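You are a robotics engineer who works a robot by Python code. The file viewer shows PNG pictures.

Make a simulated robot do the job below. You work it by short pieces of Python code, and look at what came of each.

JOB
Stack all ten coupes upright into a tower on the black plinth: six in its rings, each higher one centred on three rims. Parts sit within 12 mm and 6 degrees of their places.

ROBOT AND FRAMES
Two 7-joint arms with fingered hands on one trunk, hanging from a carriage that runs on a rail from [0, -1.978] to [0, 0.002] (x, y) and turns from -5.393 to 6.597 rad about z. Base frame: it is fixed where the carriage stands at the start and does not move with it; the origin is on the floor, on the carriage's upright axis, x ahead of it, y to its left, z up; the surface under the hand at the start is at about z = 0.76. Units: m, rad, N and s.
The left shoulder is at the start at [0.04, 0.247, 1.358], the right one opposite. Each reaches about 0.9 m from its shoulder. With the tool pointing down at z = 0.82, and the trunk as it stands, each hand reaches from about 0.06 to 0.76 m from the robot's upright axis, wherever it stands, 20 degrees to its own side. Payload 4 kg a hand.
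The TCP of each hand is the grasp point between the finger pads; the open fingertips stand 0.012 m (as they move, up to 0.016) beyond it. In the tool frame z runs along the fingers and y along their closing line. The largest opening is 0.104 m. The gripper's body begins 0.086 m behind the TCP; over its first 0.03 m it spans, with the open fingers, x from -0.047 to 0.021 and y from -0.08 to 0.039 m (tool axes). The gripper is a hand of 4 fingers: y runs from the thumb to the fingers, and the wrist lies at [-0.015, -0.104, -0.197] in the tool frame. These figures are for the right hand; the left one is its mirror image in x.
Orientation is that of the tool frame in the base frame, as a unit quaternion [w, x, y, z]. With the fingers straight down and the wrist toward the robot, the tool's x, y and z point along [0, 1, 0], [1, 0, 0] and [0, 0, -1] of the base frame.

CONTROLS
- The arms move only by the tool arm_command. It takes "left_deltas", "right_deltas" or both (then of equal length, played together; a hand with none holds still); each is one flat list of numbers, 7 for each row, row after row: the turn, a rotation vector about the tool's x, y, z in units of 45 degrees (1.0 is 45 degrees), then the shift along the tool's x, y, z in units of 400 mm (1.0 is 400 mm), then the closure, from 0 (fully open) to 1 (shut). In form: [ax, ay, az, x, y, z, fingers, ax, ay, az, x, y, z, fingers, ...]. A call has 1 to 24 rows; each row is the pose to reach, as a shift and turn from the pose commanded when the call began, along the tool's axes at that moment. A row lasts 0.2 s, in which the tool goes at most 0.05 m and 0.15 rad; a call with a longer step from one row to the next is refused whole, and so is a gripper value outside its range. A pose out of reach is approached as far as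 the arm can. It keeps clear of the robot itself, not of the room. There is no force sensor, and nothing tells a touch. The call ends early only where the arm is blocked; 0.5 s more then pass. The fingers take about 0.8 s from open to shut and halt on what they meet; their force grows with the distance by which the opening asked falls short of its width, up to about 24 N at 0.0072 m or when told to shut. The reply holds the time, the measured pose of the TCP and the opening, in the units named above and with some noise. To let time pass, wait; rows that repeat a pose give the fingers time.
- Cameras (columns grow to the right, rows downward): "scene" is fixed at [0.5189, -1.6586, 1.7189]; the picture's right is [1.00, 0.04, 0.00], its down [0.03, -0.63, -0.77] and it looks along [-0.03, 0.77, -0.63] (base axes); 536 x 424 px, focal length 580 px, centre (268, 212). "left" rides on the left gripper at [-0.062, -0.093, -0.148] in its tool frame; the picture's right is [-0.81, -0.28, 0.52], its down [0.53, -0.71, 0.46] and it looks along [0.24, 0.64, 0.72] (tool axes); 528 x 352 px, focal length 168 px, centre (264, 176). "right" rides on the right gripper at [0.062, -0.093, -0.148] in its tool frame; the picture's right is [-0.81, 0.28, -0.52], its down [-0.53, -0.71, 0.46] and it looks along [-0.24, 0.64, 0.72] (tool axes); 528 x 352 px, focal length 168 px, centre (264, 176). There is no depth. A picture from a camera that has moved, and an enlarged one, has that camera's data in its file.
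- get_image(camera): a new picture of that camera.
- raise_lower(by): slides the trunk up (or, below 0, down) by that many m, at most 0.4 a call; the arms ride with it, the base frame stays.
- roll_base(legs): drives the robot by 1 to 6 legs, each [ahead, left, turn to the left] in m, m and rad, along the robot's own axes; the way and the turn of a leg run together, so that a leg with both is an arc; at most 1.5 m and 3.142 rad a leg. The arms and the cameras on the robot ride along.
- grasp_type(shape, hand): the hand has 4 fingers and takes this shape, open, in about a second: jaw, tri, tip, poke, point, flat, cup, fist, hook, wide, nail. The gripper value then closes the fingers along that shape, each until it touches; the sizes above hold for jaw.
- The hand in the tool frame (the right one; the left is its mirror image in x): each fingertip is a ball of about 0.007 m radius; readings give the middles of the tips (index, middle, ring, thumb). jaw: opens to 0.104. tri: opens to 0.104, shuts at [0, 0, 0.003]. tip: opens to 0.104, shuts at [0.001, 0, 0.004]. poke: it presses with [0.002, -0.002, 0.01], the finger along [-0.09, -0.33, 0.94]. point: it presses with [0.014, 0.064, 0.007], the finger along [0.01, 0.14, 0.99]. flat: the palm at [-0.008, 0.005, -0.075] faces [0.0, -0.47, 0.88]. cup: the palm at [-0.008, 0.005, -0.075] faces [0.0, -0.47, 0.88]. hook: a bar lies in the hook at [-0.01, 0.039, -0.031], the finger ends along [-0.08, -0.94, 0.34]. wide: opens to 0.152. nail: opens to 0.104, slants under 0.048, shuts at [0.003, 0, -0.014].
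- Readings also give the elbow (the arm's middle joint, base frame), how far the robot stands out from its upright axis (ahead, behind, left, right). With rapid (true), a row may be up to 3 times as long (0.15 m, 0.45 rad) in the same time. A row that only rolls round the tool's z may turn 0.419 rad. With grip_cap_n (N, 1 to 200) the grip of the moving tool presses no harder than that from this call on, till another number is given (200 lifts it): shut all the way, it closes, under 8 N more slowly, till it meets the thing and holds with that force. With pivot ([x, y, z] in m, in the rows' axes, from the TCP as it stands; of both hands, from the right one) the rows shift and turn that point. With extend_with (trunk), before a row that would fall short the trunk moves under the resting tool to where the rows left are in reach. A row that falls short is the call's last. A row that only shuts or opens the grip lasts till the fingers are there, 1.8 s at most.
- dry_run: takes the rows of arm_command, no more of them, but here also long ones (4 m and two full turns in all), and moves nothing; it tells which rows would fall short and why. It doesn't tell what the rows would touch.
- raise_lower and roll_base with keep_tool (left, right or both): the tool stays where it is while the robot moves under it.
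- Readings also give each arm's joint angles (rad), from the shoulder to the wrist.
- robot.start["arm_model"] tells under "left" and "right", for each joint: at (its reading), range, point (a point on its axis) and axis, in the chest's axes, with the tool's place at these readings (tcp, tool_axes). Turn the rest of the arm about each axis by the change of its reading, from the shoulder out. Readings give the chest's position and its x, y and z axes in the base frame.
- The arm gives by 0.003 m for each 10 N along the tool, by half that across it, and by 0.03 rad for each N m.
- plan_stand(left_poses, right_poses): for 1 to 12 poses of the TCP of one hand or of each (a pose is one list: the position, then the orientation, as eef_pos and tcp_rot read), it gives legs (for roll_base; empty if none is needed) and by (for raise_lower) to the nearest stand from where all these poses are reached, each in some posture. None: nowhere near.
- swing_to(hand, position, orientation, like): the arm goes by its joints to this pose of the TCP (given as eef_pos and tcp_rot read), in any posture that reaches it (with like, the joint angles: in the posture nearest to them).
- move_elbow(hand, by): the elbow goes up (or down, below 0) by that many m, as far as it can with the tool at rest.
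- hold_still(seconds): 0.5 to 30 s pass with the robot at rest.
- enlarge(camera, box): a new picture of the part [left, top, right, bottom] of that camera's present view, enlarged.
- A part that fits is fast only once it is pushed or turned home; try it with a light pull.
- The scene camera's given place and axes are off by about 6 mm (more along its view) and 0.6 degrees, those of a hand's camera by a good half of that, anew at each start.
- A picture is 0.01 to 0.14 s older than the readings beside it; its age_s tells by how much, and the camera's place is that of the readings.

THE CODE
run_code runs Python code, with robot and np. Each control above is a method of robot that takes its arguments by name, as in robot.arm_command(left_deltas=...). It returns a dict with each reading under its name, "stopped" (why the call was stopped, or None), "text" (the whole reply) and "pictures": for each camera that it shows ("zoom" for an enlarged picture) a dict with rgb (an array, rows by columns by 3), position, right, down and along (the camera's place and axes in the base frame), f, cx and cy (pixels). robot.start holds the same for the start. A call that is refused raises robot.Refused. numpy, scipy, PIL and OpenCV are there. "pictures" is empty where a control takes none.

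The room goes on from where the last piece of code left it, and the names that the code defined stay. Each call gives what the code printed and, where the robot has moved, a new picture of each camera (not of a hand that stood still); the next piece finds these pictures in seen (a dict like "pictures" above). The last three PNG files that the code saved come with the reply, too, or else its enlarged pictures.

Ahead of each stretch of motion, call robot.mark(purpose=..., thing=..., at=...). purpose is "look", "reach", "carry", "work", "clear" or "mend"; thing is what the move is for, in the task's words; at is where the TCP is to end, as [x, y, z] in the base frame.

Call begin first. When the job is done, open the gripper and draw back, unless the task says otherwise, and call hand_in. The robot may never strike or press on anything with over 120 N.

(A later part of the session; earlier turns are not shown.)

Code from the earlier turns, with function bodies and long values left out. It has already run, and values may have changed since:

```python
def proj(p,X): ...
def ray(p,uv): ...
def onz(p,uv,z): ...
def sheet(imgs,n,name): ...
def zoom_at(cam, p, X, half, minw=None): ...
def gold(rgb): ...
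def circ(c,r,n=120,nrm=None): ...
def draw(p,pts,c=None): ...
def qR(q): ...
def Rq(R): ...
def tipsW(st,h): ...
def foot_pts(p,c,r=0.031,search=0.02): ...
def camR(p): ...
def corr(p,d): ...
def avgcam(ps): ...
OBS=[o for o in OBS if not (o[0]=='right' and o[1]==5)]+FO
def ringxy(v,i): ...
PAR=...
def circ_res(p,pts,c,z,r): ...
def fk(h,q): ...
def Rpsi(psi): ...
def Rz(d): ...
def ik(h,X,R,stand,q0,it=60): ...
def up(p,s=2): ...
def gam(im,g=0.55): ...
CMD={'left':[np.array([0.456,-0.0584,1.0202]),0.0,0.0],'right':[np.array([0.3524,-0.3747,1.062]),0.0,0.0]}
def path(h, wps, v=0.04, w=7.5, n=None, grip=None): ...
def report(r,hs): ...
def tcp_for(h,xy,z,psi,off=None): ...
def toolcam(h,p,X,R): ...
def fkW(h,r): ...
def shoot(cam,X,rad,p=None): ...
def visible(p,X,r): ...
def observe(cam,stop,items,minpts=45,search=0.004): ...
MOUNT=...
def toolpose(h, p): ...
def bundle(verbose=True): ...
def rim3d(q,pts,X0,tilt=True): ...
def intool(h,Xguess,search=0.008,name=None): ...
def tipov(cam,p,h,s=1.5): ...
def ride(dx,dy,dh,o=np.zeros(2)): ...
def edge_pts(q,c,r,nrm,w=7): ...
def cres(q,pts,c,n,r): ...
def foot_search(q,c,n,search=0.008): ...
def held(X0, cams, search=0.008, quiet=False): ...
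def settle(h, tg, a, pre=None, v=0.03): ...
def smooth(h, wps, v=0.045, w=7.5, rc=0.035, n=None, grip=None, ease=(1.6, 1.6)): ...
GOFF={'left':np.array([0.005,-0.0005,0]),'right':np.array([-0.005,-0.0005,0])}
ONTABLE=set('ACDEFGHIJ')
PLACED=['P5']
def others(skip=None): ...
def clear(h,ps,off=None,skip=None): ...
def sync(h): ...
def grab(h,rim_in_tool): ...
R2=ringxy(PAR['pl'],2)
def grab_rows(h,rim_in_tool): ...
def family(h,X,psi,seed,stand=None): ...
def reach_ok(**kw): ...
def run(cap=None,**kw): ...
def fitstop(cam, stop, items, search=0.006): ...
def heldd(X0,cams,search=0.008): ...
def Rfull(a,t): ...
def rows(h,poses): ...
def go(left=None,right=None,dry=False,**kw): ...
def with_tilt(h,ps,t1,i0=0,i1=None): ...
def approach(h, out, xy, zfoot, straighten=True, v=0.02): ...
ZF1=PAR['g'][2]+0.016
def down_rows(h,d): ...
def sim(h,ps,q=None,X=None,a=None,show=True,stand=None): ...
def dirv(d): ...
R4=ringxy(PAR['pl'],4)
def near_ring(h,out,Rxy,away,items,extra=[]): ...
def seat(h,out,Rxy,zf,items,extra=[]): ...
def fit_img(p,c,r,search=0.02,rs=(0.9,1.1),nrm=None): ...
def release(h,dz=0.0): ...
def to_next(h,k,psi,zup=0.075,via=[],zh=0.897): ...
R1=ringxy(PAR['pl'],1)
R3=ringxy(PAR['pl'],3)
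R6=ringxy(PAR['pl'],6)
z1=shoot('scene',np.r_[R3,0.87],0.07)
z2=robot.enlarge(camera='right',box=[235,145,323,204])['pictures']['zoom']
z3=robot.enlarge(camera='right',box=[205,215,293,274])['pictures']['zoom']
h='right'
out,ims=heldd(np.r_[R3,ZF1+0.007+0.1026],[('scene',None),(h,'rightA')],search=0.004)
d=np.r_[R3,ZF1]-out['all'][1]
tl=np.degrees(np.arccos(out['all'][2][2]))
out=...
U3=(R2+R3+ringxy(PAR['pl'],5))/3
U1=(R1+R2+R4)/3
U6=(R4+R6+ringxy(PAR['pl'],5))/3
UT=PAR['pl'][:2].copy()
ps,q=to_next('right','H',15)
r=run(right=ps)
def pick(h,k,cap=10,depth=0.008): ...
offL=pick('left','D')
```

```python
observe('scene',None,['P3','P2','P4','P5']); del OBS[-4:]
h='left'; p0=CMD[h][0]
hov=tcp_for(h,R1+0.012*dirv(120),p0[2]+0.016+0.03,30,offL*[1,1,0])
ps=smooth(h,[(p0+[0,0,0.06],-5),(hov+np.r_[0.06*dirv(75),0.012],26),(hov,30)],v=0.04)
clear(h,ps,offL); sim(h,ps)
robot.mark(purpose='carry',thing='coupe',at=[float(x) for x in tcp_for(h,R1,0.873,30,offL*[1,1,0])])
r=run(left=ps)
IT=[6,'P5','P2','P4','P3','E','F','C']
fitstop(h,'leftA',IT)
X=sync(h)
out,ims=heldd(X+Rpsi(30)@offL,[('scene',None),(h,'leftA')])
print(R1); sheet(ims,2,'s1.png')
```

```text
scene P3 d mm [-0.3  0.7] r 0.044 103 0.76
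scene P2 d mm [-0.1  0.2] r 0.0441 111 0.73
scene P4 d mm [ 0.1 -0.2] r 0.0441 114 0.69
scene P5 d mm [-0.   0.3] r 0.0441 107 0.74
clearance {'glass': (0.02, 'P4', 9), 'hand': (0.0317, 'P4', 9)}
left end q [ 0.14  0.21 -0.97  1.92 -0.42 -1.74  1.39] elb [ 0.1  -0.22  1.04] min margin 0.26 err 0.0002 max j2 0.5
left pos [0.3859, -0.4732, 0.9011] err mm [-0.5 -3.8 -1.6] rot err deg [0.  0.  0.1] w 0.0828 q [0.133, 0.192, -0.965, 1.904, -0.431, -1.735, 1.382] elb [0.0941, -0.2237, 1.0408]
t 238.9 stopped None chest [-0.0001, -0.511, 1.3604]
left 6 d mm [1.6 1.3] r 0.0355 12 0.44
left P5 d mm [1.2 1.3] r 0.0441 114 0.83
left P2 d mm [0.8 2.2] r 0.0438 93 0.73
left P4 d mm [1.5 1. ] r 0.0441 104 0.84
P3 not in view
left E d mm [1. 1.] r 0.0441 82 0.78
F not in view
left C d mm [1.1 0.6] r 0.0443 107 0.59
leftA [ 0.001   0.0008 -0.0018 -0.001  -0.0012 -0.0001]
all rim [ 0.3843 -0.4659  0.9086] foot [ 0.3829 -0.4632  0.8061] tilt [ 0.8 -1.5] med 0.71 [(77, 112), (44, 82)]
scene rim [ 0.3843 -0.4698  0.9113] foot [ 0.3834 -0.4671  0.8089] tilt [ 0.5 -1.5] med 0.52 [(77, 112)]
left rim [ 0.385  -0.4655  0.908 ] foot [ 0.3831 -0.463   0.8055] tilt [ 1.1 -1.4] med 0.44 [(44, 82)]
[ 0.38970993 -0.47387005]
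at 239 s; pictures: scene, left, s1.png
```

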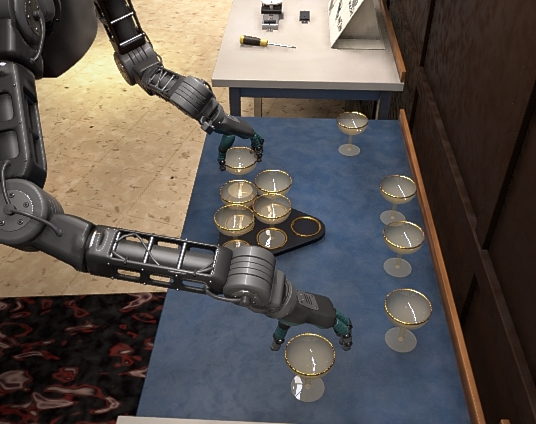

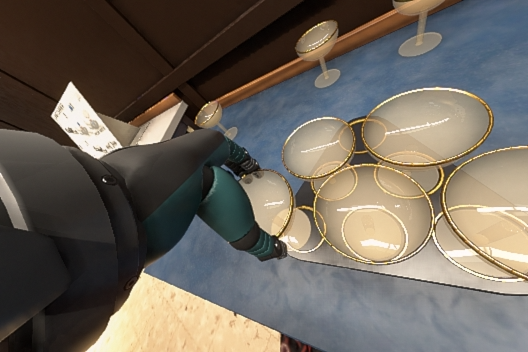

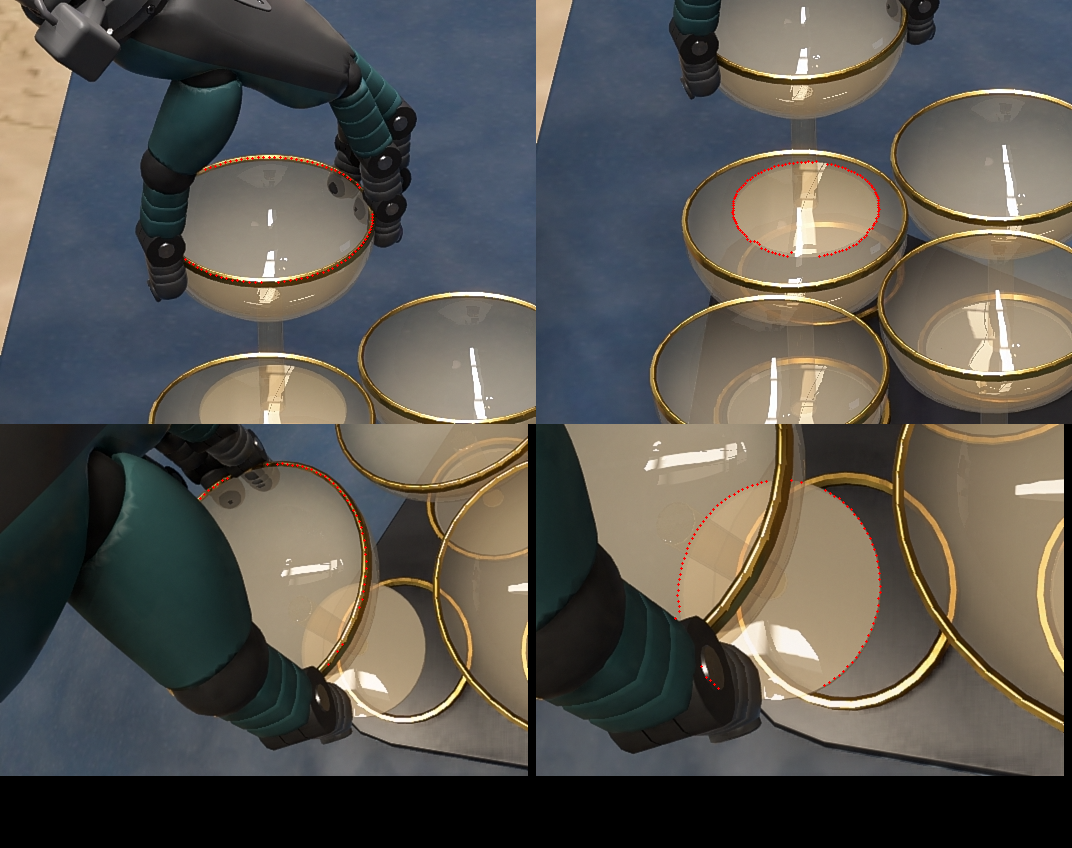

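```python
IT=['P5','P2','P4','E','C']
out=near_ring('left',out,R1,120,IT)
d=np.r_[R1,ZF1]-out['all'][1]; tl=np.degrees(np.arccos(out['all'][2][2]))
if np.abs(d[:2]).max()<0.0045 and tl<1.3:
    out=seat('left',out,R1,ZF1,IT)
```

```text
left pos [0.3905, -0.4798, 0.8831] err mm [-2.  -1.7  0.8] rot err deg [-1.28 -0.85  0.1 ] w 0.0814 q [0.133, 0.192, -0.979, 1.852, -0.429, -1.674, 1.433] elb [0.0937, -0.2231, 1.0441]
t 239.9 stopped None chest [-0.0, -0.5111, 1.3614]
left P5 d mm [2.8 0.2] r 0.0443 116 0.85
left P2 d mm [2.  1.3] r 0.0439 95 0.73
left P4 d mm [3.1 0.4] r 0.0443 97 0.84
left E d mm [5.  0.9] r 0.0445 82 0.77
left C d mm [4.6 3.1] r 0.0446 108 0.65
leftA [ 0.0002  0.0019 -0.0011 -0.0016  0.0002  0.0004]
all rim [ 0.3871 -0.4733  0.8904] foot [ 0.3886 -0.4744  0.7879] tilt [-0.9  0.6] med 0.46 [(81, 67), (50, 50)]
scene rim [ 0.3873 -0.4788  0.8942] foot [ 0.3888 -0.48    0.7917] tilt [-0.8  0.7] med 0.32 [(81, 67)]
left rim [ 0.3868 -0.4736  0.8911] foot [ 0.3886 -0.4745  0.7886] tilt [-1.   0.5] med 0.37 [(50, 50)]
to go mm [ 1.1  0.5 -9.9]
left pos [0.3917, -0.4801, 0.8728] err mm [-0.9 -1.2 -0.8] rot err deg [-1.28 -0.85  0.1 ] w 0.0814 q [0.129, 0.192, -0.977, 1.826, -0.431, -1.648, 1.443] elb [0.0919, -0.225, 1.042]
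t 240.9 stopped None chest [-0.0, -0.511, 1.3614]
left P5 d mm [2.4 0.2] r 0.0443 116 0.85
left P2 d mm [1.3 1.1] r 0.044 102 0.71
left P4 d mm [2.5 0.3] r 0.0443 94 0.85
left E d mm [3.9 0.8] r 0.0444 82 0.8
left C d mm [2.6 1.6] r 0.0445 104 0.66
leftA [ 0.0004  0.0016 -0.001  -0.0009 -0.0007  0.0007]
all rim [ 0.3887 -0.473   0.8816] foot [ 0.3886 -0.4732  0.7791] tilt [0.1 0.1] med 0.86 [(82, 53), (49, 68)]
scene rim [ 0.3869 -0.4551  0.8687] foot [ 0.3849 -0.4538  0.7663] tilt [ 1.1 -0.7] med 0.82 [(82, 53)]
left rim [ 0.3894 -0.4721  0.8798] foot [ 0.3895 -0.4726  0.7774] tilt [-0.1  0.3] med 0.49 [(49, 68)]
rim off mm [ 1.  -0.8 -1. ]
at 241 s; pictures: scene, left, s1.png
```

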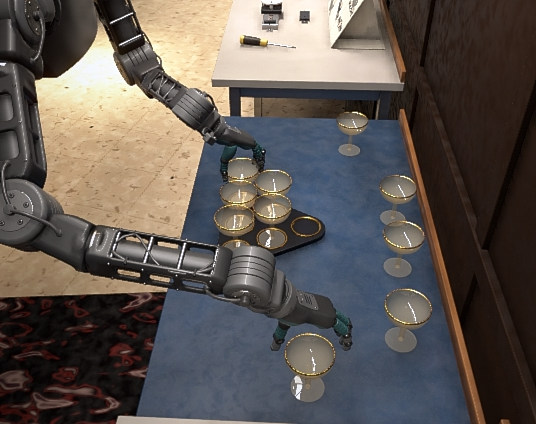

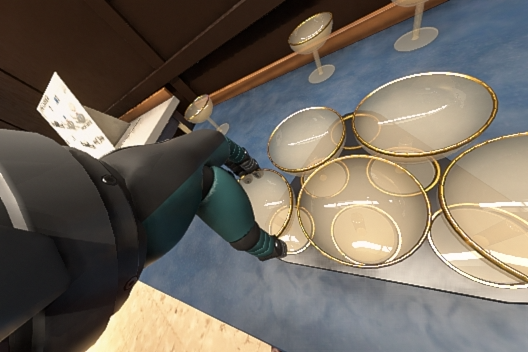

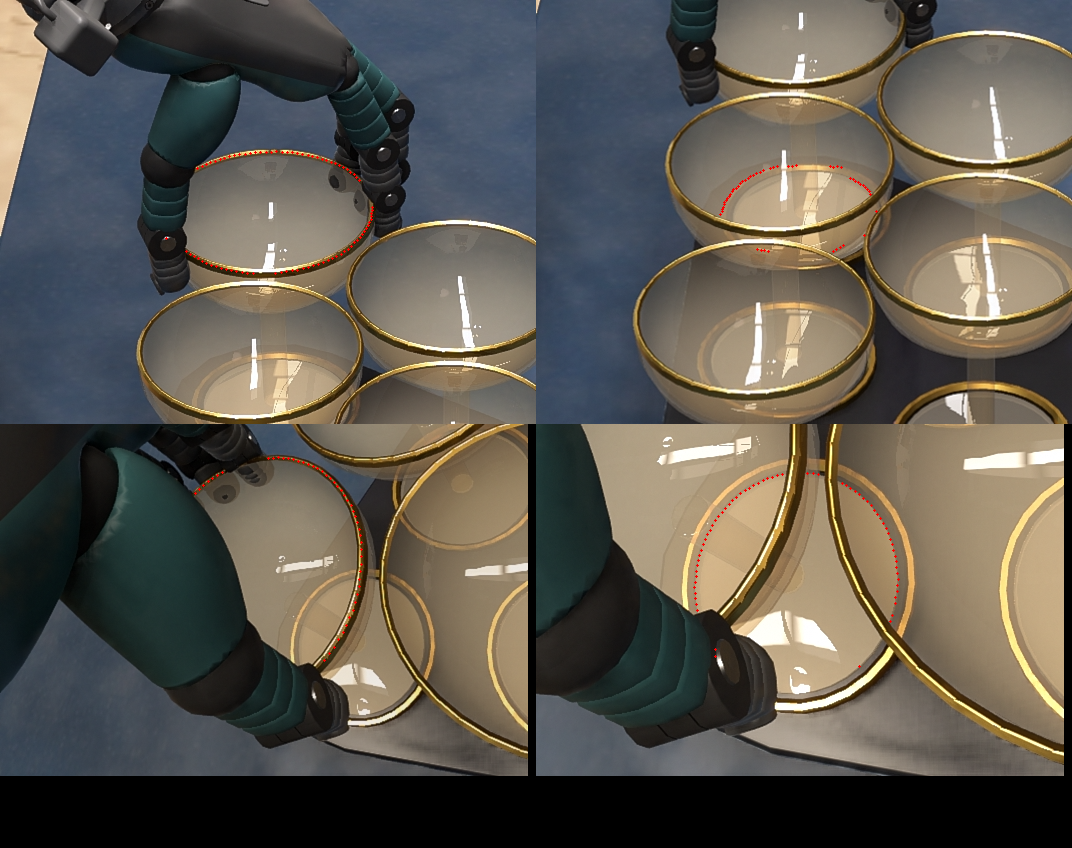

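```python
release('left',-0.0005); PAR['P1']=np.r_[0.389,-0.473,PAR['P5'][2]]; PLACED.append('P1')
ps,q=to_next('left','C',-15)
sim('left',[([0.684,-0.194,0.856],-15),([0.684,-0.194,0.91],-15),([0.6,-0.52,0.915],-80),([0.566,-0.569,0.9],-87),([0.554,-0.569,0.872],-87)],q=q,X=ps[-1][0],a=-15)
robot.mark(purpose='reach',thing='coupe',at=[float(x) for x in ps[-1][0]])
r=run(left=ps)
observe('scene',None,['P1']); del OBS[-1:]
offL=pick('left','C')
```

```text
left pos [0.392, -0.4804, 0.8714] err mm [-0.8 -1.6 -1.5] rot err deg [-1.28 -0.85  0.1 ] w 0.1031 q [0.129, 0.192, -0.977, 1.82, -0.431, -1.644, 1.445] elb [0.0919, -0.225, 1.042]
t 242.6 stopped None chest [-0.0001, -0.511, 1.3614]
[[-0.006, 0.0564, 0.0032], [0.011, 0.0593, 0.004], [0.0281, 0.0597, 0.0003], [0.0, -0.0603, 0.0011]]
clearance {'glass': (9, None), 'hand': (0.0007, 'P1', 0)}
left end q [ 0.7   0.5  -0.63  1.02  0.82 -0.83 -0.12] elb [ 0.24 -0.12  1.15] min margin 0.22 err 0.0002 max j2 0.58
left end q [ 0.77  0.03 -0.93  0.9   1.18 -1.06 -1.06] elb [ 0.28 -0.27  1.14] min margin 0.43 err 0.0002 max j2 0.52
left pos [0.6801, -0.2002, 0.8965] err mm [-2.7 -0.2 -0.5] rot err deg [ 0.37 -0.29  0.05] w 0.1031 q [0.691, 0.503, -0.637, 1.031, 0.808, -0.829, -0.106] elb [0.2368, -0.1158, 1.1498]
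t 245.7 stopped None chest [-0.0011, -0.513, 1.361]
scene P1 d mm [-0.1 -0.1] r 0.0441 113 0.7
left rim in tool mm [ 5.3  0.4 33.4] world [ 0.6843 -0.1951  0.8638] tilt deg [-0.  0.] rms 0.28 71
left rim in tool mm [ 5.5  1.  34.6] world [ 0.6849 -0.195   0.8626] tilt deg [-0.6  0.3] rms 0.25 71
tcp by camera [ 0.6823 -0.2003  0.8971]
left pos [0.6803, -0.1988, 0.8551] err mm [-3.   1.5 -0.6] rot err deg [ 0.37 -0.29  0.05] w 0.0856 q [0.695, 0.443, -0.642, 0.883, 0.833, -0.731, -0.192] elb [0.2441, -0.1353, 1.1458]
t 248.0 stopped None chest [-0.001, -0.5129, 1.361]
[[-0.0065, 0.0545, 0.0037], [0.0121, 0.0519, 0.0048], [0.0265, 0.0465, 0.0001], [0.0005, -0.0483, 0.0029]]
left rim in tool mm [ 5.3  0.8 -8.3] world [ 0.6841 -0.195   0.865 ] tilt deg [0. 0.] rms 0.33 60
left rim in tool mm [ 5.5  1.5 -7.1] world [ 0.6848 -0.195   0.8637] tilt deg [-0.4  0.8] rms 0.26 60
tcp by camera [ 0.682  -0.1999  0.8566]
at 248 s; pictures: scene, left, s1.png
```

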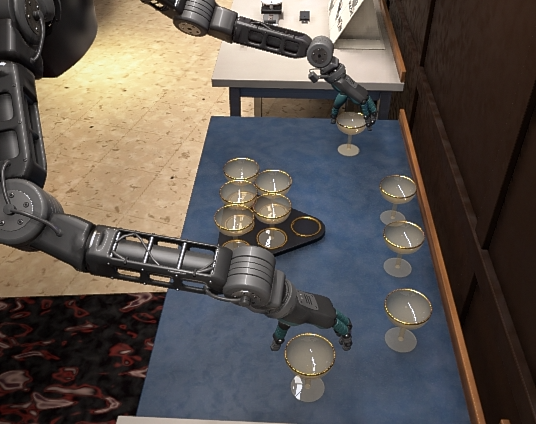

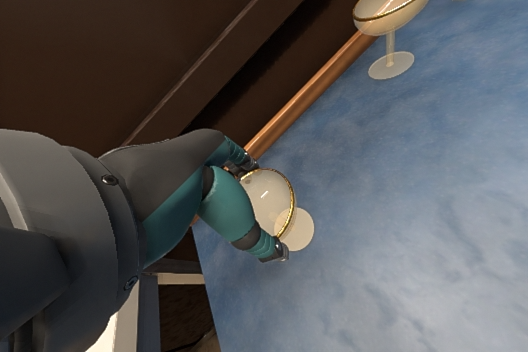

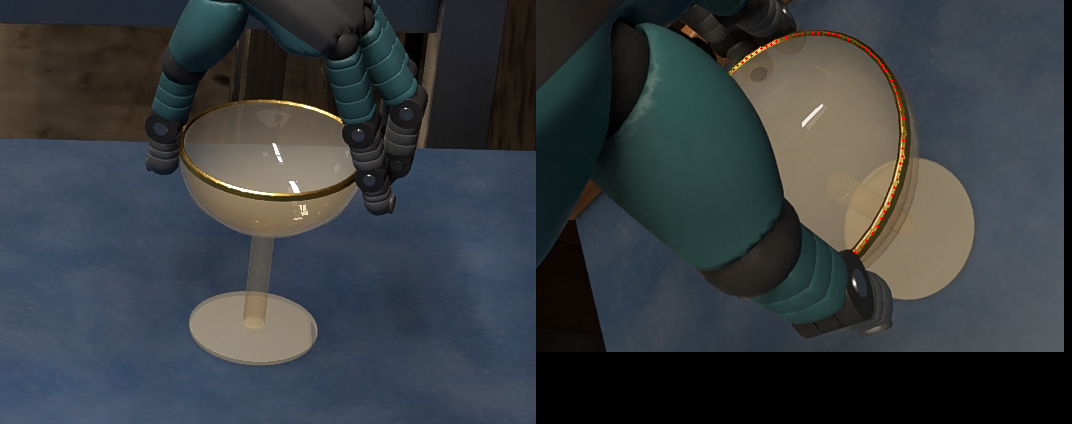

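```python
h='left'; p0=CMD[h][0]
hov=tcp_for(h,R6+0.012*dirv(0),p0[2]+0.016+0.03,-85,offL*[1,1,0])
ps=smooth(h,[(p0+[0,0,0.06],-15),(hov+np.r_[0.06*dirv(60),0.012],-76),(hov,-85)],v=0.038)
clear(h,ps,offL); sim(h,ps)
robot.mark(purpose='carry',thing='coupe',at=[float(x) for x in tcp_for(h,R6,0.872,-85,offL*[1,1,0])])
r=run(left=ps); print(r['left_fingertips'])
IT=['P5','P2','P4','P3','P1','F','G']
fitstop(h,'leftA',IT)
X=sync(h)
out,ims=heldd(X+Rpsi(-85)@offL,[('scene',None),(h,'leftA')])
print(R6); sheet(ims,2,'s1.png')
```

```text
clearance {'glass': (0.0205, 'P5', 12), 'hand': (0.035, 'P4', 12)}
left end q [ 0.8   0.06 -0.93  0.98  1.16 -1.09 -0.96] elb [ 0.28 -0.26  1.15] min margin 0.46 err 0.0002 max j2 0.51
left pos [0.5593, -0.5675, 0.9012] err mm [-1.7  1.1 -0.5] rot err deg [ 0.13 -0.45  0.27] w 0.0866 q [0.785, 0.066, -0.93, 0.995, 1.147, -1.086, -0.955] elb [0.278, -0.2607, 1.1474]
t 251.1 stopped None chest [-0.0009, -0.5129, 1.361]
[[-0.0052, 0.0524, 0.0051], [0.0114, 0.0494, 0.0042], [0.0265, 0.0465, 0.0001], [0.0005, -0.0483, 0.0029]]
left P5 d mm [-0.9  3.1] r 0.0441 101 0.84
left P2 d mm [-0.6  4. ] r 0.044 103 0.82
left P4 d mm [-1.1  3.2] r 0.0441 84 0.59
left P3 d mm [-1.4  3.2] r 0.0441 90 0.88
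P1 not in view
left F d mm [0. 0.] r 0.0441 0 0
left G d mm [-0.8  2.1] r 0.0438 43 0.26
leftA [-0.0014 -0.0022  0.002  -0.0023 -0.0009 -0.0019]
all rim [ 0.5657 -0.5696  0.9078] foot [ 0.5713 -0.5654  0.8055] tilt [-3.1 -2.3] med 0.63 [(53, 93), (50, 55)]
scene rim [ 0.5656 -0.5702  0.9081] foot [ 0.5712 -0.5658  0.8058] tilt [-3.1 -2.5] med 0.54 [(53, 93)]
left rim [ 0.566  -0.5698  0.9072] foot [ 0.5716 -0.5657  0.8049] tilt [-3.1 -2.3] med 0.57 [(50, 55)]
[ 0.55431607 -0.56901247]
at 251 s; pictures: scene, left, s1.png
```

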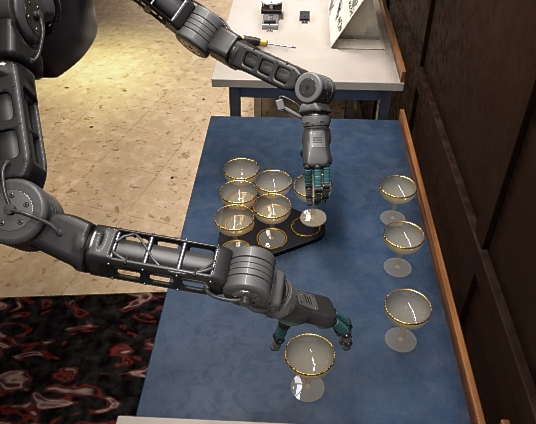

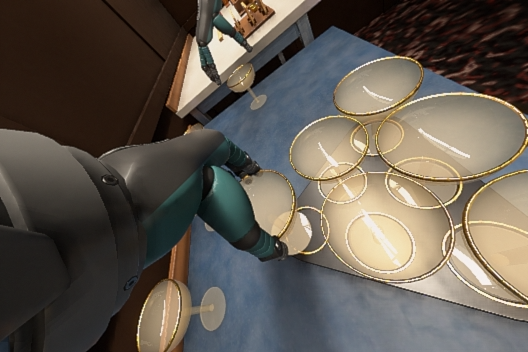

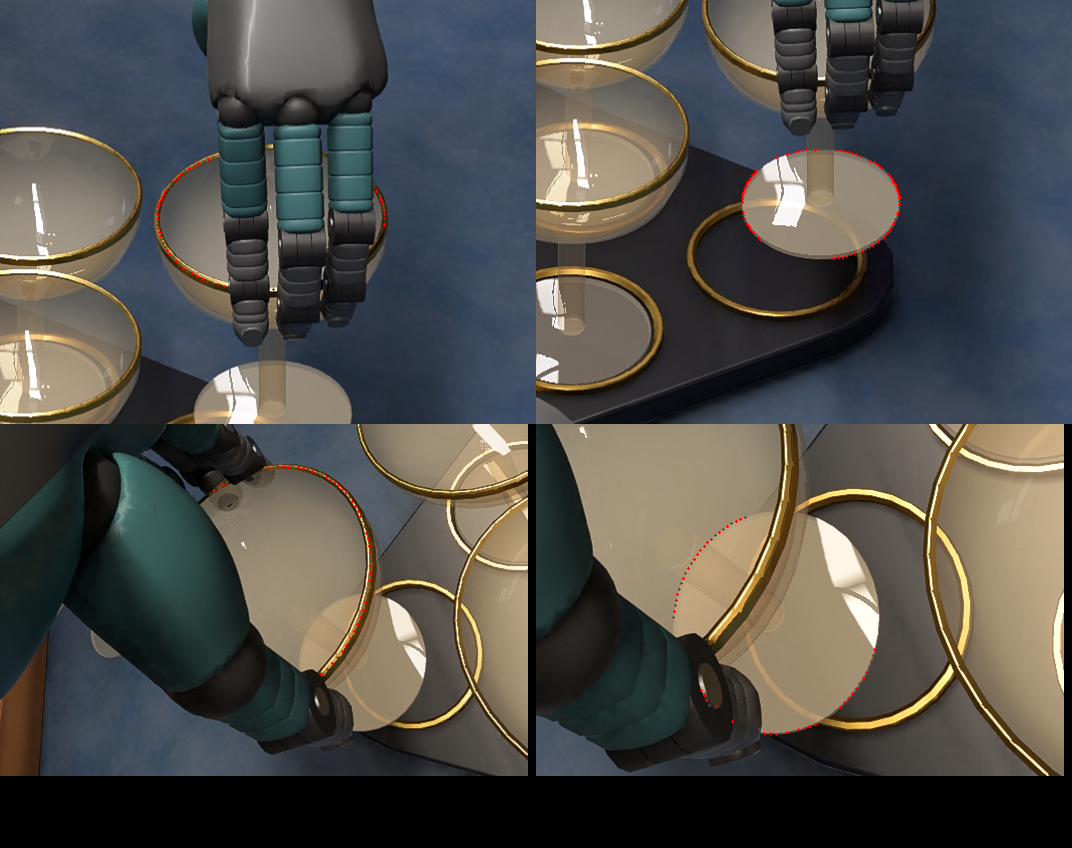

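```python
IT=['P5','P2','P4','P3']
out=near_ring('left',out,R6,0,IT)
d=np.r_[R6,ZF1]-out['all'][1]; tl=np.degrees(np.arccos(out['all'][2][2]))
if np.abs(d[:2]).max()<0.0045 and tl<1.3:
    out=seat('left',out,R6,ZF1,IT)
```

```text
left pos [0.55, -0.5669, 0.8849] err mm [ 0.4 -0.8  2.4] rot err deg [-2.29  2.65  0.16] w 0.0867 q [0.764, 0.051, -0.902, 0.934, 1.206, -1.087, -1.019] elb [0.276, -0.2661, 1.1415]
t 252.1 stopped None chest [-0.0011, -0.5129, 1.361]
left P5 d mm [0.1 0.1] r 0.0447 91 0.88
left P2 d mm [-0.5  1.9] r 0.0445 106 0.85
left P4 d mm [-0.   1.4] r 0.0445 76 0.67
left P3 d mm [-1.5 -0.3] r 0.0446 88 0.88
leftA [ 0.0005 -0.0013  0.0022 -0.0043 -0.0001 -0.0019]
all rim [ 0.5564 -0.5692  0.8909] foot [ 0.5568 -0.5693  0.7884] tilt [-0.2  0.1] med 0.76 [(47, 94), (49, 56)]
scene rim [ 0.5564 -0.5763  0.8963] foot [ 0.5563 -0.5757  0.7938] tilt [ 0.1 -0.3] med 0.34 [(47, 94)]
left rim [ 0.5567 -0.5698  0.8897] foot [ 0.5573 -0.5697  0.7872] tilt [-0.4 -0. ] med 0.5 [(49, 56)]
to go mm [ -2.4   0.3 -10.4]
left pos [0.5479, -0.567, 0.8725] err mm [-0.9  0.2 -2.6] rot err deg [-2.29  2.65  0.16] w 0.0867 q [0.754, 0.044, -0.902, 0.909, 1.206, -1.072, -1.04] elb [0.2732, -0.2689, 1.1382]
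t 253.2 stopped None chest [-0.001, -0.513, 1.361]
left P5 d mm [-1.8  1.2] r 0.0446 89 0.88
left P2 d mm [-2.4  3. ] r 0.0445 101 0.87
left P4 d mm [-1.9  2.4] r 0.0446 79 0.69
left P3 d mm [-3.3  1. ] r 0.0445 86 0.87
leftA [-0.0013 -0.0011  0.0032 -0.0034 -0.0008 -0.0023]
all rim [ 0.5544 -0.5689  0.8808] foot [ 0.5548 -0.5689  0.7783] tilt [-0.3  0. ] med 0.79 [(49, 33), (49, 73)]
scene rim [ 0.5545 -0.5732  0.8842] foot [ 0.5543 -0.573   0.7818] tilt [ 0.1 -0.1] med 0.35 [(49, 33)]
left rim [ 0.5546 -0.5701  0.8789] foot [ 0.5554 -0.5697  0.7764] tilt [-0.5 -0.2] med 0.41 [(49, 73)]
rim off mm [-0.1 -0.2 -0.2]
at 253 s; pictures: scene, left, s1.png
```

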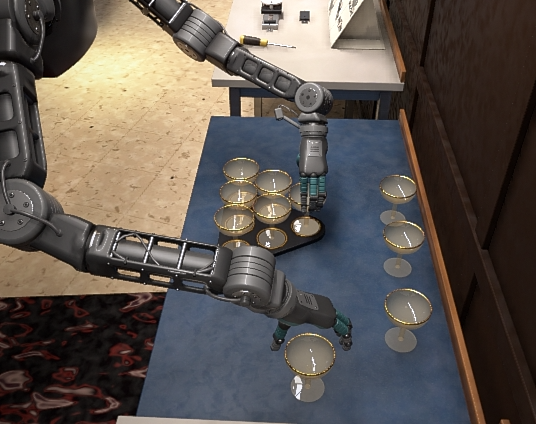

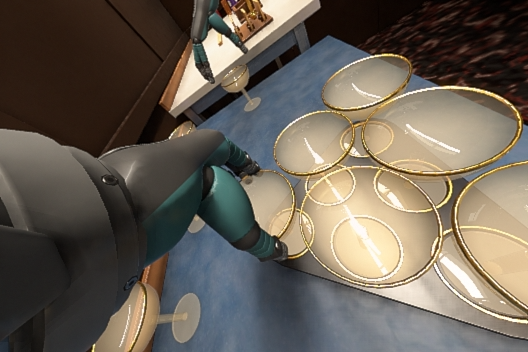

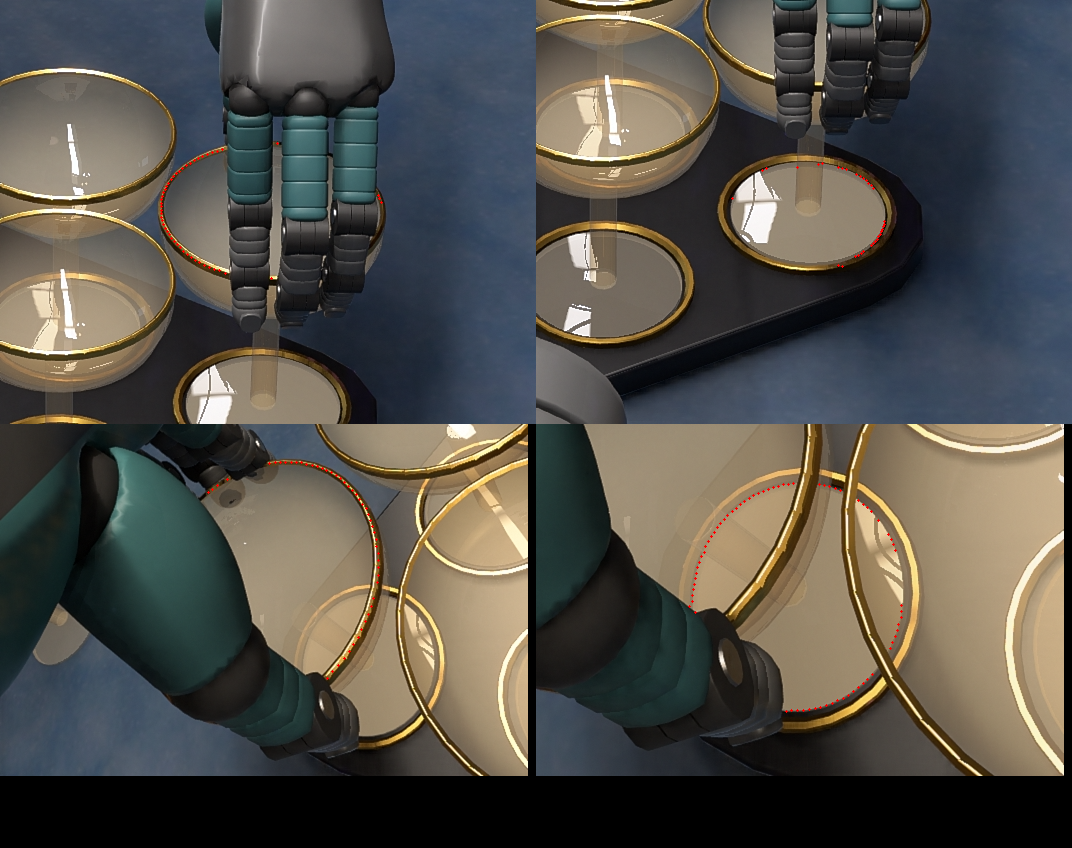

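```python
release('left'); PAR['P6']=np.r_[0.5545,-0.569,PAR['P5'][2]]; PLACED.append('P6')
def fakecam(h,X,psi):
    R=Rpsi(psi); C=R@MOUNT[h][1]; return dict(position=np.array(X)+R@MOUNT[h][0],right=C[:,0],down=C[:,1],along=C[:,2],f=168.,cx=264.,cy=176.)
T=np.array([[*U3,0.885],[*U3,0.99],[*U1,0.885],[*U1,0.99],[*U6,0.885],[*U6,0.99],[*UT,1.1]])
p0,a,_=CMD['left']
for X,psi in (([0.47,-0.27,1.05],-80),([0.47,-0.27,1.05],-60),([0.52,-0.28,1.08],-75),([0.55,-0.3,1.06],-85)):
    X2=np.r_[Rz(22)[:2,:2]@(np.array(X[:2])-[0,-0.512])+[0,-0.46],X[2]]
    print(X,psi,proj(fakecam('left',X,psi),T[:2]).round().tolist(),X2.round(2),proj(fakecam('left',X2,psi+22),T[2:]).round().tolist())
    sim('left',[(p0+[0,0,0.08],a),(X,psi)])
print('right at stand 2')
for S2 in ((-0.46,23,1.361),(-0.42,25,1.361),(-0.5,25,1.361),(-0.45,30,1.361)):
    print(S2); q=[0.08,0.6,-0.54,2.23,0.45,-1.27,0.21]
    for nm,X,psi in (('G',[*PAR['G'],0.856],5),('U1',[*U1,1.02],40),('F',[*PAR['F'],0.856],25),('U6',[*U6,1.02],87),('E',[*PAR['E'],0.856],35),('UT',[*UT,1.13],55)):
        q,e,pts,mg=ik('right',X,Rpsi(psi),S2,q); print('  ',nm,q.round(2),round(e,4),pts[3].round(2),round(mg,2))
```

```text
left pos [0.5479, -0.5668, 0.8723] err mm [ 0.7 -0.2 -2.7] rot err deg [-2.29  2.65  0.16] w 0.1019 q [0.754, 0.044, -0.902, 0.911, 1.206, -1.072, -1.04] elb [0.2732, -0.2689, 1.1382]
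t 254.6 stopped None chest [-0.001, -0.513, 1.361]
[[-0.0059, 0.0596, 0.0028], [0.0116, 0.0589, 0.0039], [0.0273, 0.0593, -0.0005], [-0.0004, -0.0594, 0.0011]]
[0.47, -0.27, 1.05] -80 [[293.0, 112.0], [276.0, 80.0]] [ 0.35 -0.06  1.05] [[300.0, 83.0], [287.0, 50.0], [280.0, 83.0], [265.0, 54.0], [260.0, -0.0]]
left end q [ 0.5   0.92 -0.53  1.85  1.53 -1.36 -0.87] elb [ 0.15 -0.01  1.19] min margin 0.48 err 0.0 max j2 0.92
[0.47, -0.27, 1.05] -60 [[338.0, 96.0], [328.0, 55.0]] [ 0.35 -0.06  1.05] [[359.0, 61.0], [354.0, 15.0], [335.0, 56.0], [326.0, 16.0], [340.0, -63.0]]
left end q [ 0.39  0.98 -0.47  1.98  1.35 -1.19 -0.48] elb [0.13 0.   1.19] min margin 0.48 err 0.0 max j2 0.98
[0.52, -0.28, 1.08] -75 [[325.0, 108.0], [313.0, 75.0]] [ 0.4  -0.05  1.08] [[333.0, 78.0], [324.0, 43.0], [309.0, 77.0], [298.0, 46.0], [302.0, -13.0]]
left end q [ 0.65  0.8  -0.55  1.72  1.46 -1.42 -0.78] elb [ 0.2  -0.04  1.19] min margin 0.48 err 0.0 max j2 0.8
[0.55, -0.3, 1.06] -85 [[313.0, 108.0], [299.0, 74.0]] [ 0.43 -0.06  1.06] [[315.0, 80.0], [304.0, 45.0], [291.0, 82.0], [277.0, 52.0], [277.0, -6.0]]
left end q [ 0.76  0.67 -0.63  1.51  1.47 -1.49 -1.  ] elb [ 0.23 -0.07  1.19] min margin 0.48 err 0.0 max j2 0.67
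right at stand 2
(-0.46, 23, 1.361)
   G [ 0.34  0.94 -0.32  0.81  1.23 -0.6  -0.25] 0.0 [ 0.32 -0.87  1.18] 0.77
   U1 [-0.1   1.22 -0.43  2.48  0.49 -1.1   0.83] 0.0204 [ 0.27 -0.94  1.24] 0.03
   F [ 0.55  0.79 -0.6   0.95  1.11 -0.65 -0.21] 0.0 [ 0.35 -0.82  1.17] 0.91
   U6 [ 0.18  1.36 -0.49  2.06  1.65 -0.87 -0.71] 0.0 [ 0.29 -0.95  1.28] 0.45
   E [ 0.75  0.46 -0.64  0.76  0.91 -0.7  -0.25] 0.0001 [ 0.39 -0.71  1.16] 0.72
   UT [ 0.19  1.97 -0.44  2.48  1.31 -0.52  0.48] 0.0252 [ 0.26 -0.95  1.48] 0.03
(-0.42, 25, 1.361)
   G [ 0.33  0.98 -0.29  0.67  1.43 -0.6  -0.47] 0.0001 [ 0.33 -0.83  1.19] 0.64
   U1 [-0.26  1.76 -0.4   2.48  0.35 -0.75  1.32] 0.0534 [ 0.31 -0.9   1.4 ] 0.03
   F [ 0.47  0.88 -0.55  0.94  1.25 -0.63 -0.32] 0.0 [ 0.35 -0.79  1.18] 0.91
   U6 [-0.14  1.71 -0.36  2.07  2.06 -0.59 -0.99] 0.0 [ 0.31 -0.91  1.39] 0.44
   E [ 0.64  0.58 -0.55  0.87  0.95 -0.72 -0.29] 0.0001 [ 0.38 -0.7   1.15] 0.83
   UT [ 0.19  2.33 -0.62  2.48  1.67 -0.14  0.16] 0.0373 [ 0.23 -0.86  1.57] 0.03
(-0.5, 25, 1.361)
   G [ 0.23  0.97 -0.29  0.97  1.09 -0.59 -0.02] 0.0001 [ 0.32 -0.92  1.18] 0.93
   U1 [-0.01  1.04 -0.5   2.48  0.42 -1.25  0.79] 0.0087 [ 0.28 -0.94  1.18] 0.03
   F [ 0.52  0.79 -0.6   1.02  1.01 -0.65 -0.07] 0.0 [ 0.36 -0.85  1.17] 0.98
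   U6 [ 0.24  1.29 -0.53  2.08  1.54 -0.89 -0.58] 0.0 [ 0.32 -0.97  1.27] 0.43
   E [ 0.75  0.45 -0.66  0.76  0.85 -0.69 -0.15] 0.0 [ 0.4  -0.73  1.16] 0.73
   UT [ 0.08  1.81 -0.27  2.48  1.18 -0.7   0.62] 0.0316 [ 0.3  -0.99  1.43] 0.03
(-0.45, 30, 1.361)
   G [ 0.04  1.11 -0.25  0.88  1.48 -0.49 -0.25] 0.0002 [ 0.33 -0.88  1.21] 0.85
   U1 [-0.12  1.74 -0.57  2.48  0.3  -0.83  1.4 ] 0.0789 [ 0.35 -0.91  1.4 ] 0.03
   F [ 0.35  1.01 -0.58  1.08  1.24 -0.55 -0.13] 0.0 [ 0.37 -0.83  1.19] 1.04
   U6 [-0.03  1.82 -0.55  2.14  2.14 -0.45 -1.  ] 0.0 [ 0.34 -0.91  1.42] 0.37
   E [ 0.55  0.65 -0.5   0.98  0.9  -0.72 -0.16] 0.0 [ 0.39 -0.72  1.15] 0.94
   UT [ 0.28  2.35 -0.72  2.48  1.32 -0.17  0.54] 0.0796 [ 0.25 -0.88  1.57] 0.03
at 255 s; pictures: scene, left
```

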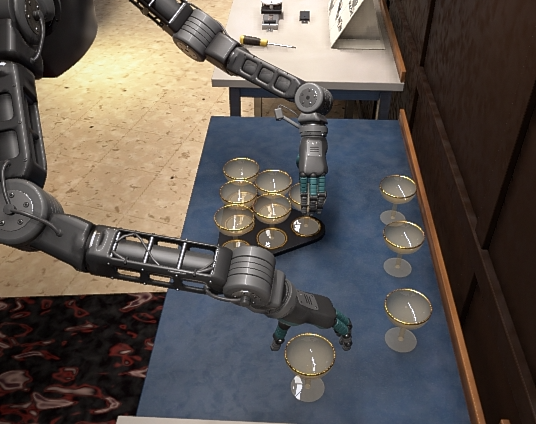

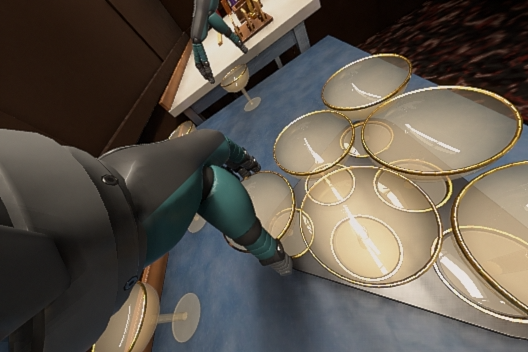

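```python
h='left'; p0,a,_=CMD[h]; tg=np.array([0.52,-0.28,1.08])
ps=with_tilt(h,smooth(h,[(p0+[0,0,0.09],a),(tg,-75)],ease=(2.2,1.8)),np.zeros(3),3); clear(h,ps[2:])
robot.mark(purpose='clear',thing='coupe',at=[float(x) for x in tg])
r=run(left=ps)
PL=['P1','P2','P3','P4','P5','P6']
OBS[:]=[o for o in OBS if len(o[4])>20]
ims=observe('scene',None,PL)+observe('left','left4',PL+['F','E','G'],search=0.006)
bundle()
for k in PL: print(k,((PAR[k][:2]-ringxy(PAR['pl'],int(k[1])))*1000).round(1),PAR[k][2].round(4))
sheet(ims[:12],4,'s1.png')
```

```text
clearance {'glass': (9, None), 'hand': (0.0052, 'P6', 0)}
left pos [0.5189, -0.2792, 1.0797] err mm [-1.1  0.8 -0.3] rot err deg [ 0.34  0.04 -0.07] w 0.1019 q [0.663, 0.819, -0.574, 1.724, 1.475, -1.401, -0.78] elb [0.1953, -0.0309, 1.1901]
t 257.3 stopped None chest [-0.001, -0.513, 1.3608]
scene P1 d mm [-0.1 -0.1] r 0.0441 112 0.7
scene P2 d mm [-0.1  0.1] r 0.0441 100 0.74
scene P3 d mm [-0.4  0.7] r 0.044 99 0.76
scene P4 d mm [ 0.1 -0.2] r 0.0441 112 0.7
scene P5 d mm [-0.   0.2] r 0.0441 108 0.74
scene P6 d mm [0.1 1.5] r 0.0441 115 0.65
left P1 d mm [-1.8  2.1] r 0.0441 97 0.81
left P2 d mm [-2.   3.6] r 0.044 102 0.75
left P3 d mm [-2.4  2.8] r 0.044 117 0.66
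left P4 d mm [-1.8  1.8] r 0.0441 93 0.79
left P5 d mm [-2.   2.4] r 0.044 114 0.64
left P6 d mm [-1.9  3.8] r 0.044 120 0.59
left F d mm [-1.6  2.8] r 0.045 25 0.16
left E d mm [0. 0.] r 0.0441 0 0
left G d mm [-2.8  2.7] r 0.0444 81 0.46
scene [ 0.0005 -0.0016  0.0013 -0.0026 -0.0067 -0.0015] [0.0021 0.0014 0.0028 0.0005 0.0012 0.001 ]
right [ 0.0037 -0.0003  0.0043 -0.0039  0.0028 -0.0021] [0.0014 0.0011 0.0014 0.0012 0.0012 0.0014]
left [ 0.0012  0.0014 -0.0006 -0.0016  0.0017  0.0034] [0.0011 0.0013 0.0013 0.0012 0.0012 0.0013]
g [0.8638 0.0442 0.7613 0.0325 0.7782 0.0352] [0.0016 0.0001 0.0016 0.0001 0.0016 0.0001]
pl [ 0.445  -0.568  -0.0006  0.0951] [0.0009 0.001  0.0017 0.0002]
P5 [ 0.4725 -0.616   0.88  ] [0.0009 0.001  0.0016]
P2 [ 0.3907 -0.5665  0.8799] [0.0009 0.001  0.0016]
P4 [ 0.471  -0.5201  0.88  ] [0.0009 0.001  0.0016]
P3 [ 0.3897 -0.6615  0.88  ] [0.001  0.0011 0.0016]
P1 [ 0.3892 -0.4723  0.88  ] [0.0009 0.001  0.0016]
P6 [ 0.5551 -0.5666  0.8799] [0.0009 0.001  0.0016]
worst rms 1.2
P1 [-0.9  0.5] 0.88
P2 [0.7 1.4] 0.8799
P3 [-0.3  1.5] 0.88
P4 [-1.5  0.3] 0.88
P5 [ 0.1 -0.4] 0.88
P6 [0.3 1.4] 0.8799
at 257 s; pictures: scene, left
```

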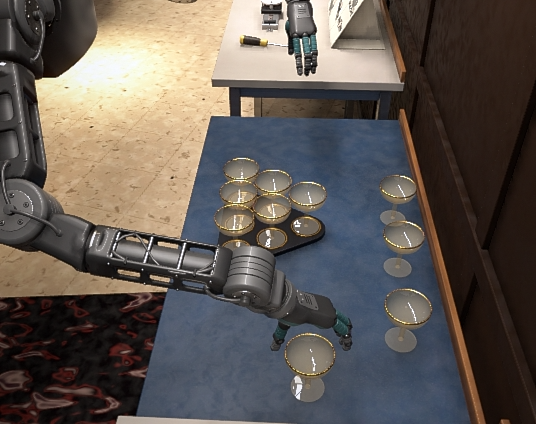

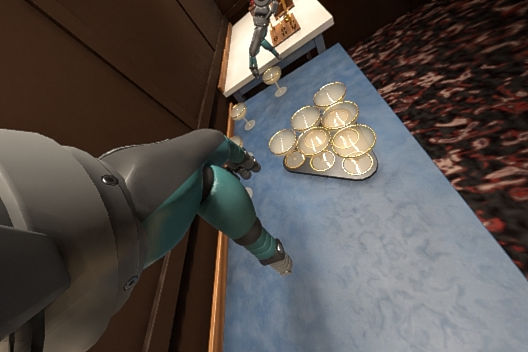

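```python
cen=lambda *k:np.mean([PAR[x][:2] for x in k],0)
U3=cen('P2','P3','P5'); U1=cen('P1','P2','P4'); U6=cen('P4','P5','P6'); UT=(U1+U3+U6)/3
U3,U1,U6=[u+0.0008*(u-UT)/np.linalg.norm(u-UT) for u in (U3,U1,U6)]
HF=PAR['g'][0]-PAR['g'][2]; HH=0.105; ZF2=PAR['P5'][2]+HH-HF; print(U3,U1,U6,UT,ZF2,HF)
offR=pick('right','H',depth=0.0075)
```

```text
[ 0.41723907 -0.61535928] [ 0.41658332 -0.51894302] [ 0.50034358 -0.56756475] [ 0.44472182 -0.56728665] 0.8824115188097787 0.10255691717706106
right rim in tool mm [-6.   0.3 30.3] world [ 0.5587 -1.0149  0.8637] tilt deg [-0.  0.] rms 0.21 67
right rim in tool mm [-6.1  0.8 31.3] world [ 0.5592 -1.0149  0.8627] tilt deg [-0.5 -0.2] rms 0.19 67
tcp by camera [ 0.5569 -1.0091  0.8941]
right pos [0.5562, -1.0105, 0.8566] err mm [-1.8 -0.6  0.4] rot err deg [-0.09  0.07  0.11] w 0.0796 q [0.199, 0.815, -0.202, 1.201, 1.171, -0.791, -0.536] elb [0.1202, -0.9875, 1.1451]
t 259.5 stopped None chest [-0.001, -0.5129, 1.3608]
[[0.0071, 0.0498, 0.0043], [-0.0104, 0.0502, 0.0044], [-0.0281, 0.0461, -0.0007], [0.0008, -0.0462, 0.0032]]
right rim in tool mm [-3.6  0.  -8.1] world [ 0.5586 -1.0136  0.8653] tilt deg [-0. -0.] rms 0.32 60
right rim in tool mm [-3.9  1.3 -5.8] world [ 0.56   -1.0135  0.863 ] tilt deg [-1.  -0.9] rms 0.27 60
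tcp by camera [ 0.5577 -1.0102  0.8572]
at 259 s; pictures: scene, right, s1.png
```

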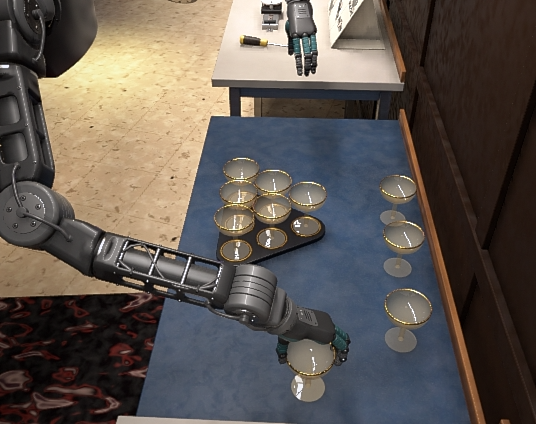

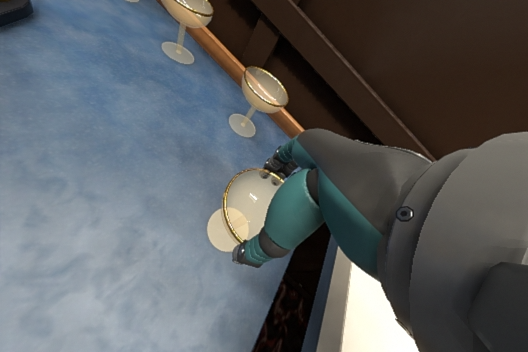

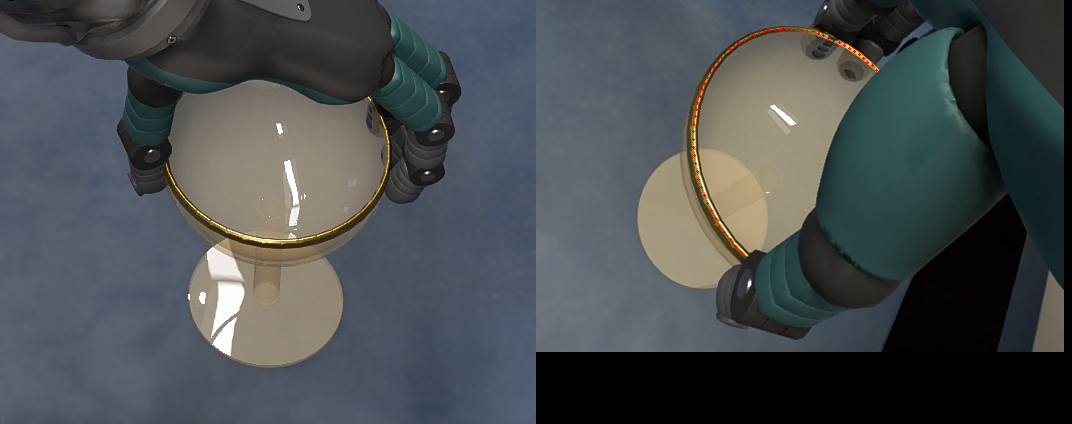

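```python
h='right'; p0=CMD[h][0]; zt=p0[2]+0.0162+HH
hov=tcp_for(h,U3,zt+0.018,22,offR*[1,1,0])
ps=smooth(h,[(p0+[0,0,0.07],15),(np.array([0.48,-0.79,zt+0.04]),18),(hov+[0,0,0.022],22),(hov,22)],v=0.04)
clear(h,ps,offR); sim(h,ps)
robot.mark(purpose='carry',thing='coupe',at=[float(x) for x in hov-[0,0,0.018]])
r=run(right=ps); print(r['right_fingertips'])
IT=PL+['F','E']
fitstop(h,'rightA',IT); fitstop('left','leftA',PL)
X=sync(h)
out,ims=heldd(X+Rpsi(22)@offR,[('scene',None),(h,'rightA'),('left','leftA')])
print(U3,ZF2); sheet(ims,2,'s1.png')
```

```text
clearance {'glass': (0.0176, 'P5', 14), 'hand': (0.102, 'P5', 14)}
right end q [ 0.13  0.59 -0.63  2.28  0.28 -1.39  0.51] elb [ 0.11 -0.92  1.09] min margin 0.2 err 0.0002 max j2 0.97
right pos [0.4131, -0.6115, 0.9973] err mm [-2.8  0.6  1.9] rot err deg [-0.03  0.16 -0.08] w 0.0781 q [0.134, 0.6, -0.637, 2.288, 0.278, -1.389, 0.527] elb [0.111, -0.9269, 1.0899]
t 263.1 stopped None chest [-0.001, -0.5129, 1.3608]
[[0.006, 0.0496, 0.0038], [-0.0104, 0.0502, 0.0044], [-0.0281, 0.0461, -0.0007], [-0.001, -0.0467, 0.0035]]
right P1 d mm [-1.  -0.5] r 0.0443 112 0.81
right P2 d mm [-0.9 -0.5] r 0.0443 95 0.6
right P3 d mm [-0.7 -0.8] r 0.0443 76 0.48
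right P4 d mm [-0.8 -0.3] r 0.0442 101 0.78
right P5 d mm [ 1.4 -0.1] r 0.0425 27 0.4
right P6 d mm [-0.3 -0.1] r 0.0439 69 0.44
right F d mm [0. 0.] r 0.0442 0 0
right E d mm [ 0.2 -0.3] r 0.0445 120 0.64
rightA [-0.0001 -0.0005  0.0008 -0.0001 -0.0001  0.0007]
left P1 d mm [-0.7  0.9] r 0.0441 105 0.82
left P2 d mm [-0.8  0.8] r 0.0441 105 0.71
left P3 d mm [-1.1  0.6] r 0.0439 88 0.52
left P4 d mm [-0.9  1. ] r 0.0441 94 0.76
left P5 d mm [-0.9  0.9] r 0.0441 93 0.55
left P6 d mm [-0.9  0.9] r 0.0441 115 0.59
leftA [-0.0006 -0.0005  0.0003 -0.0002 -0.0006 -0.0002]
all rim [ 0.4168 -0.6155  1.0037] foot [ 0.4176 -0.6153  0.9011] tilt [-0.4 -0.1] med 0.84 [(93, 79), (54, 88), (73, 88)]
scene rim [ 0.4169 -0.6176  1.005 ] foot [ 0.4175 -0.617   0.9024] tilt [-0.3 -0.3] med 0.49 [(93, 79)]
right rim [ 0.4182 -0.615   1.0012] foot [ 0.4187 -0.6154  0.8987] tilt [-0.3  0.2] med 0.57 [(54, 88)]
left rim [ 0.417  -0.6131  1.005 ] foot [ 0.4175 -0.6132  0.9025] tilt [-0.3  0.1] med 0.6 [(73, 88)]
[ 0.41723907 -0.61535928] 0.8824115188097787
at 263 s; pictures: scene, right, s1.png
```

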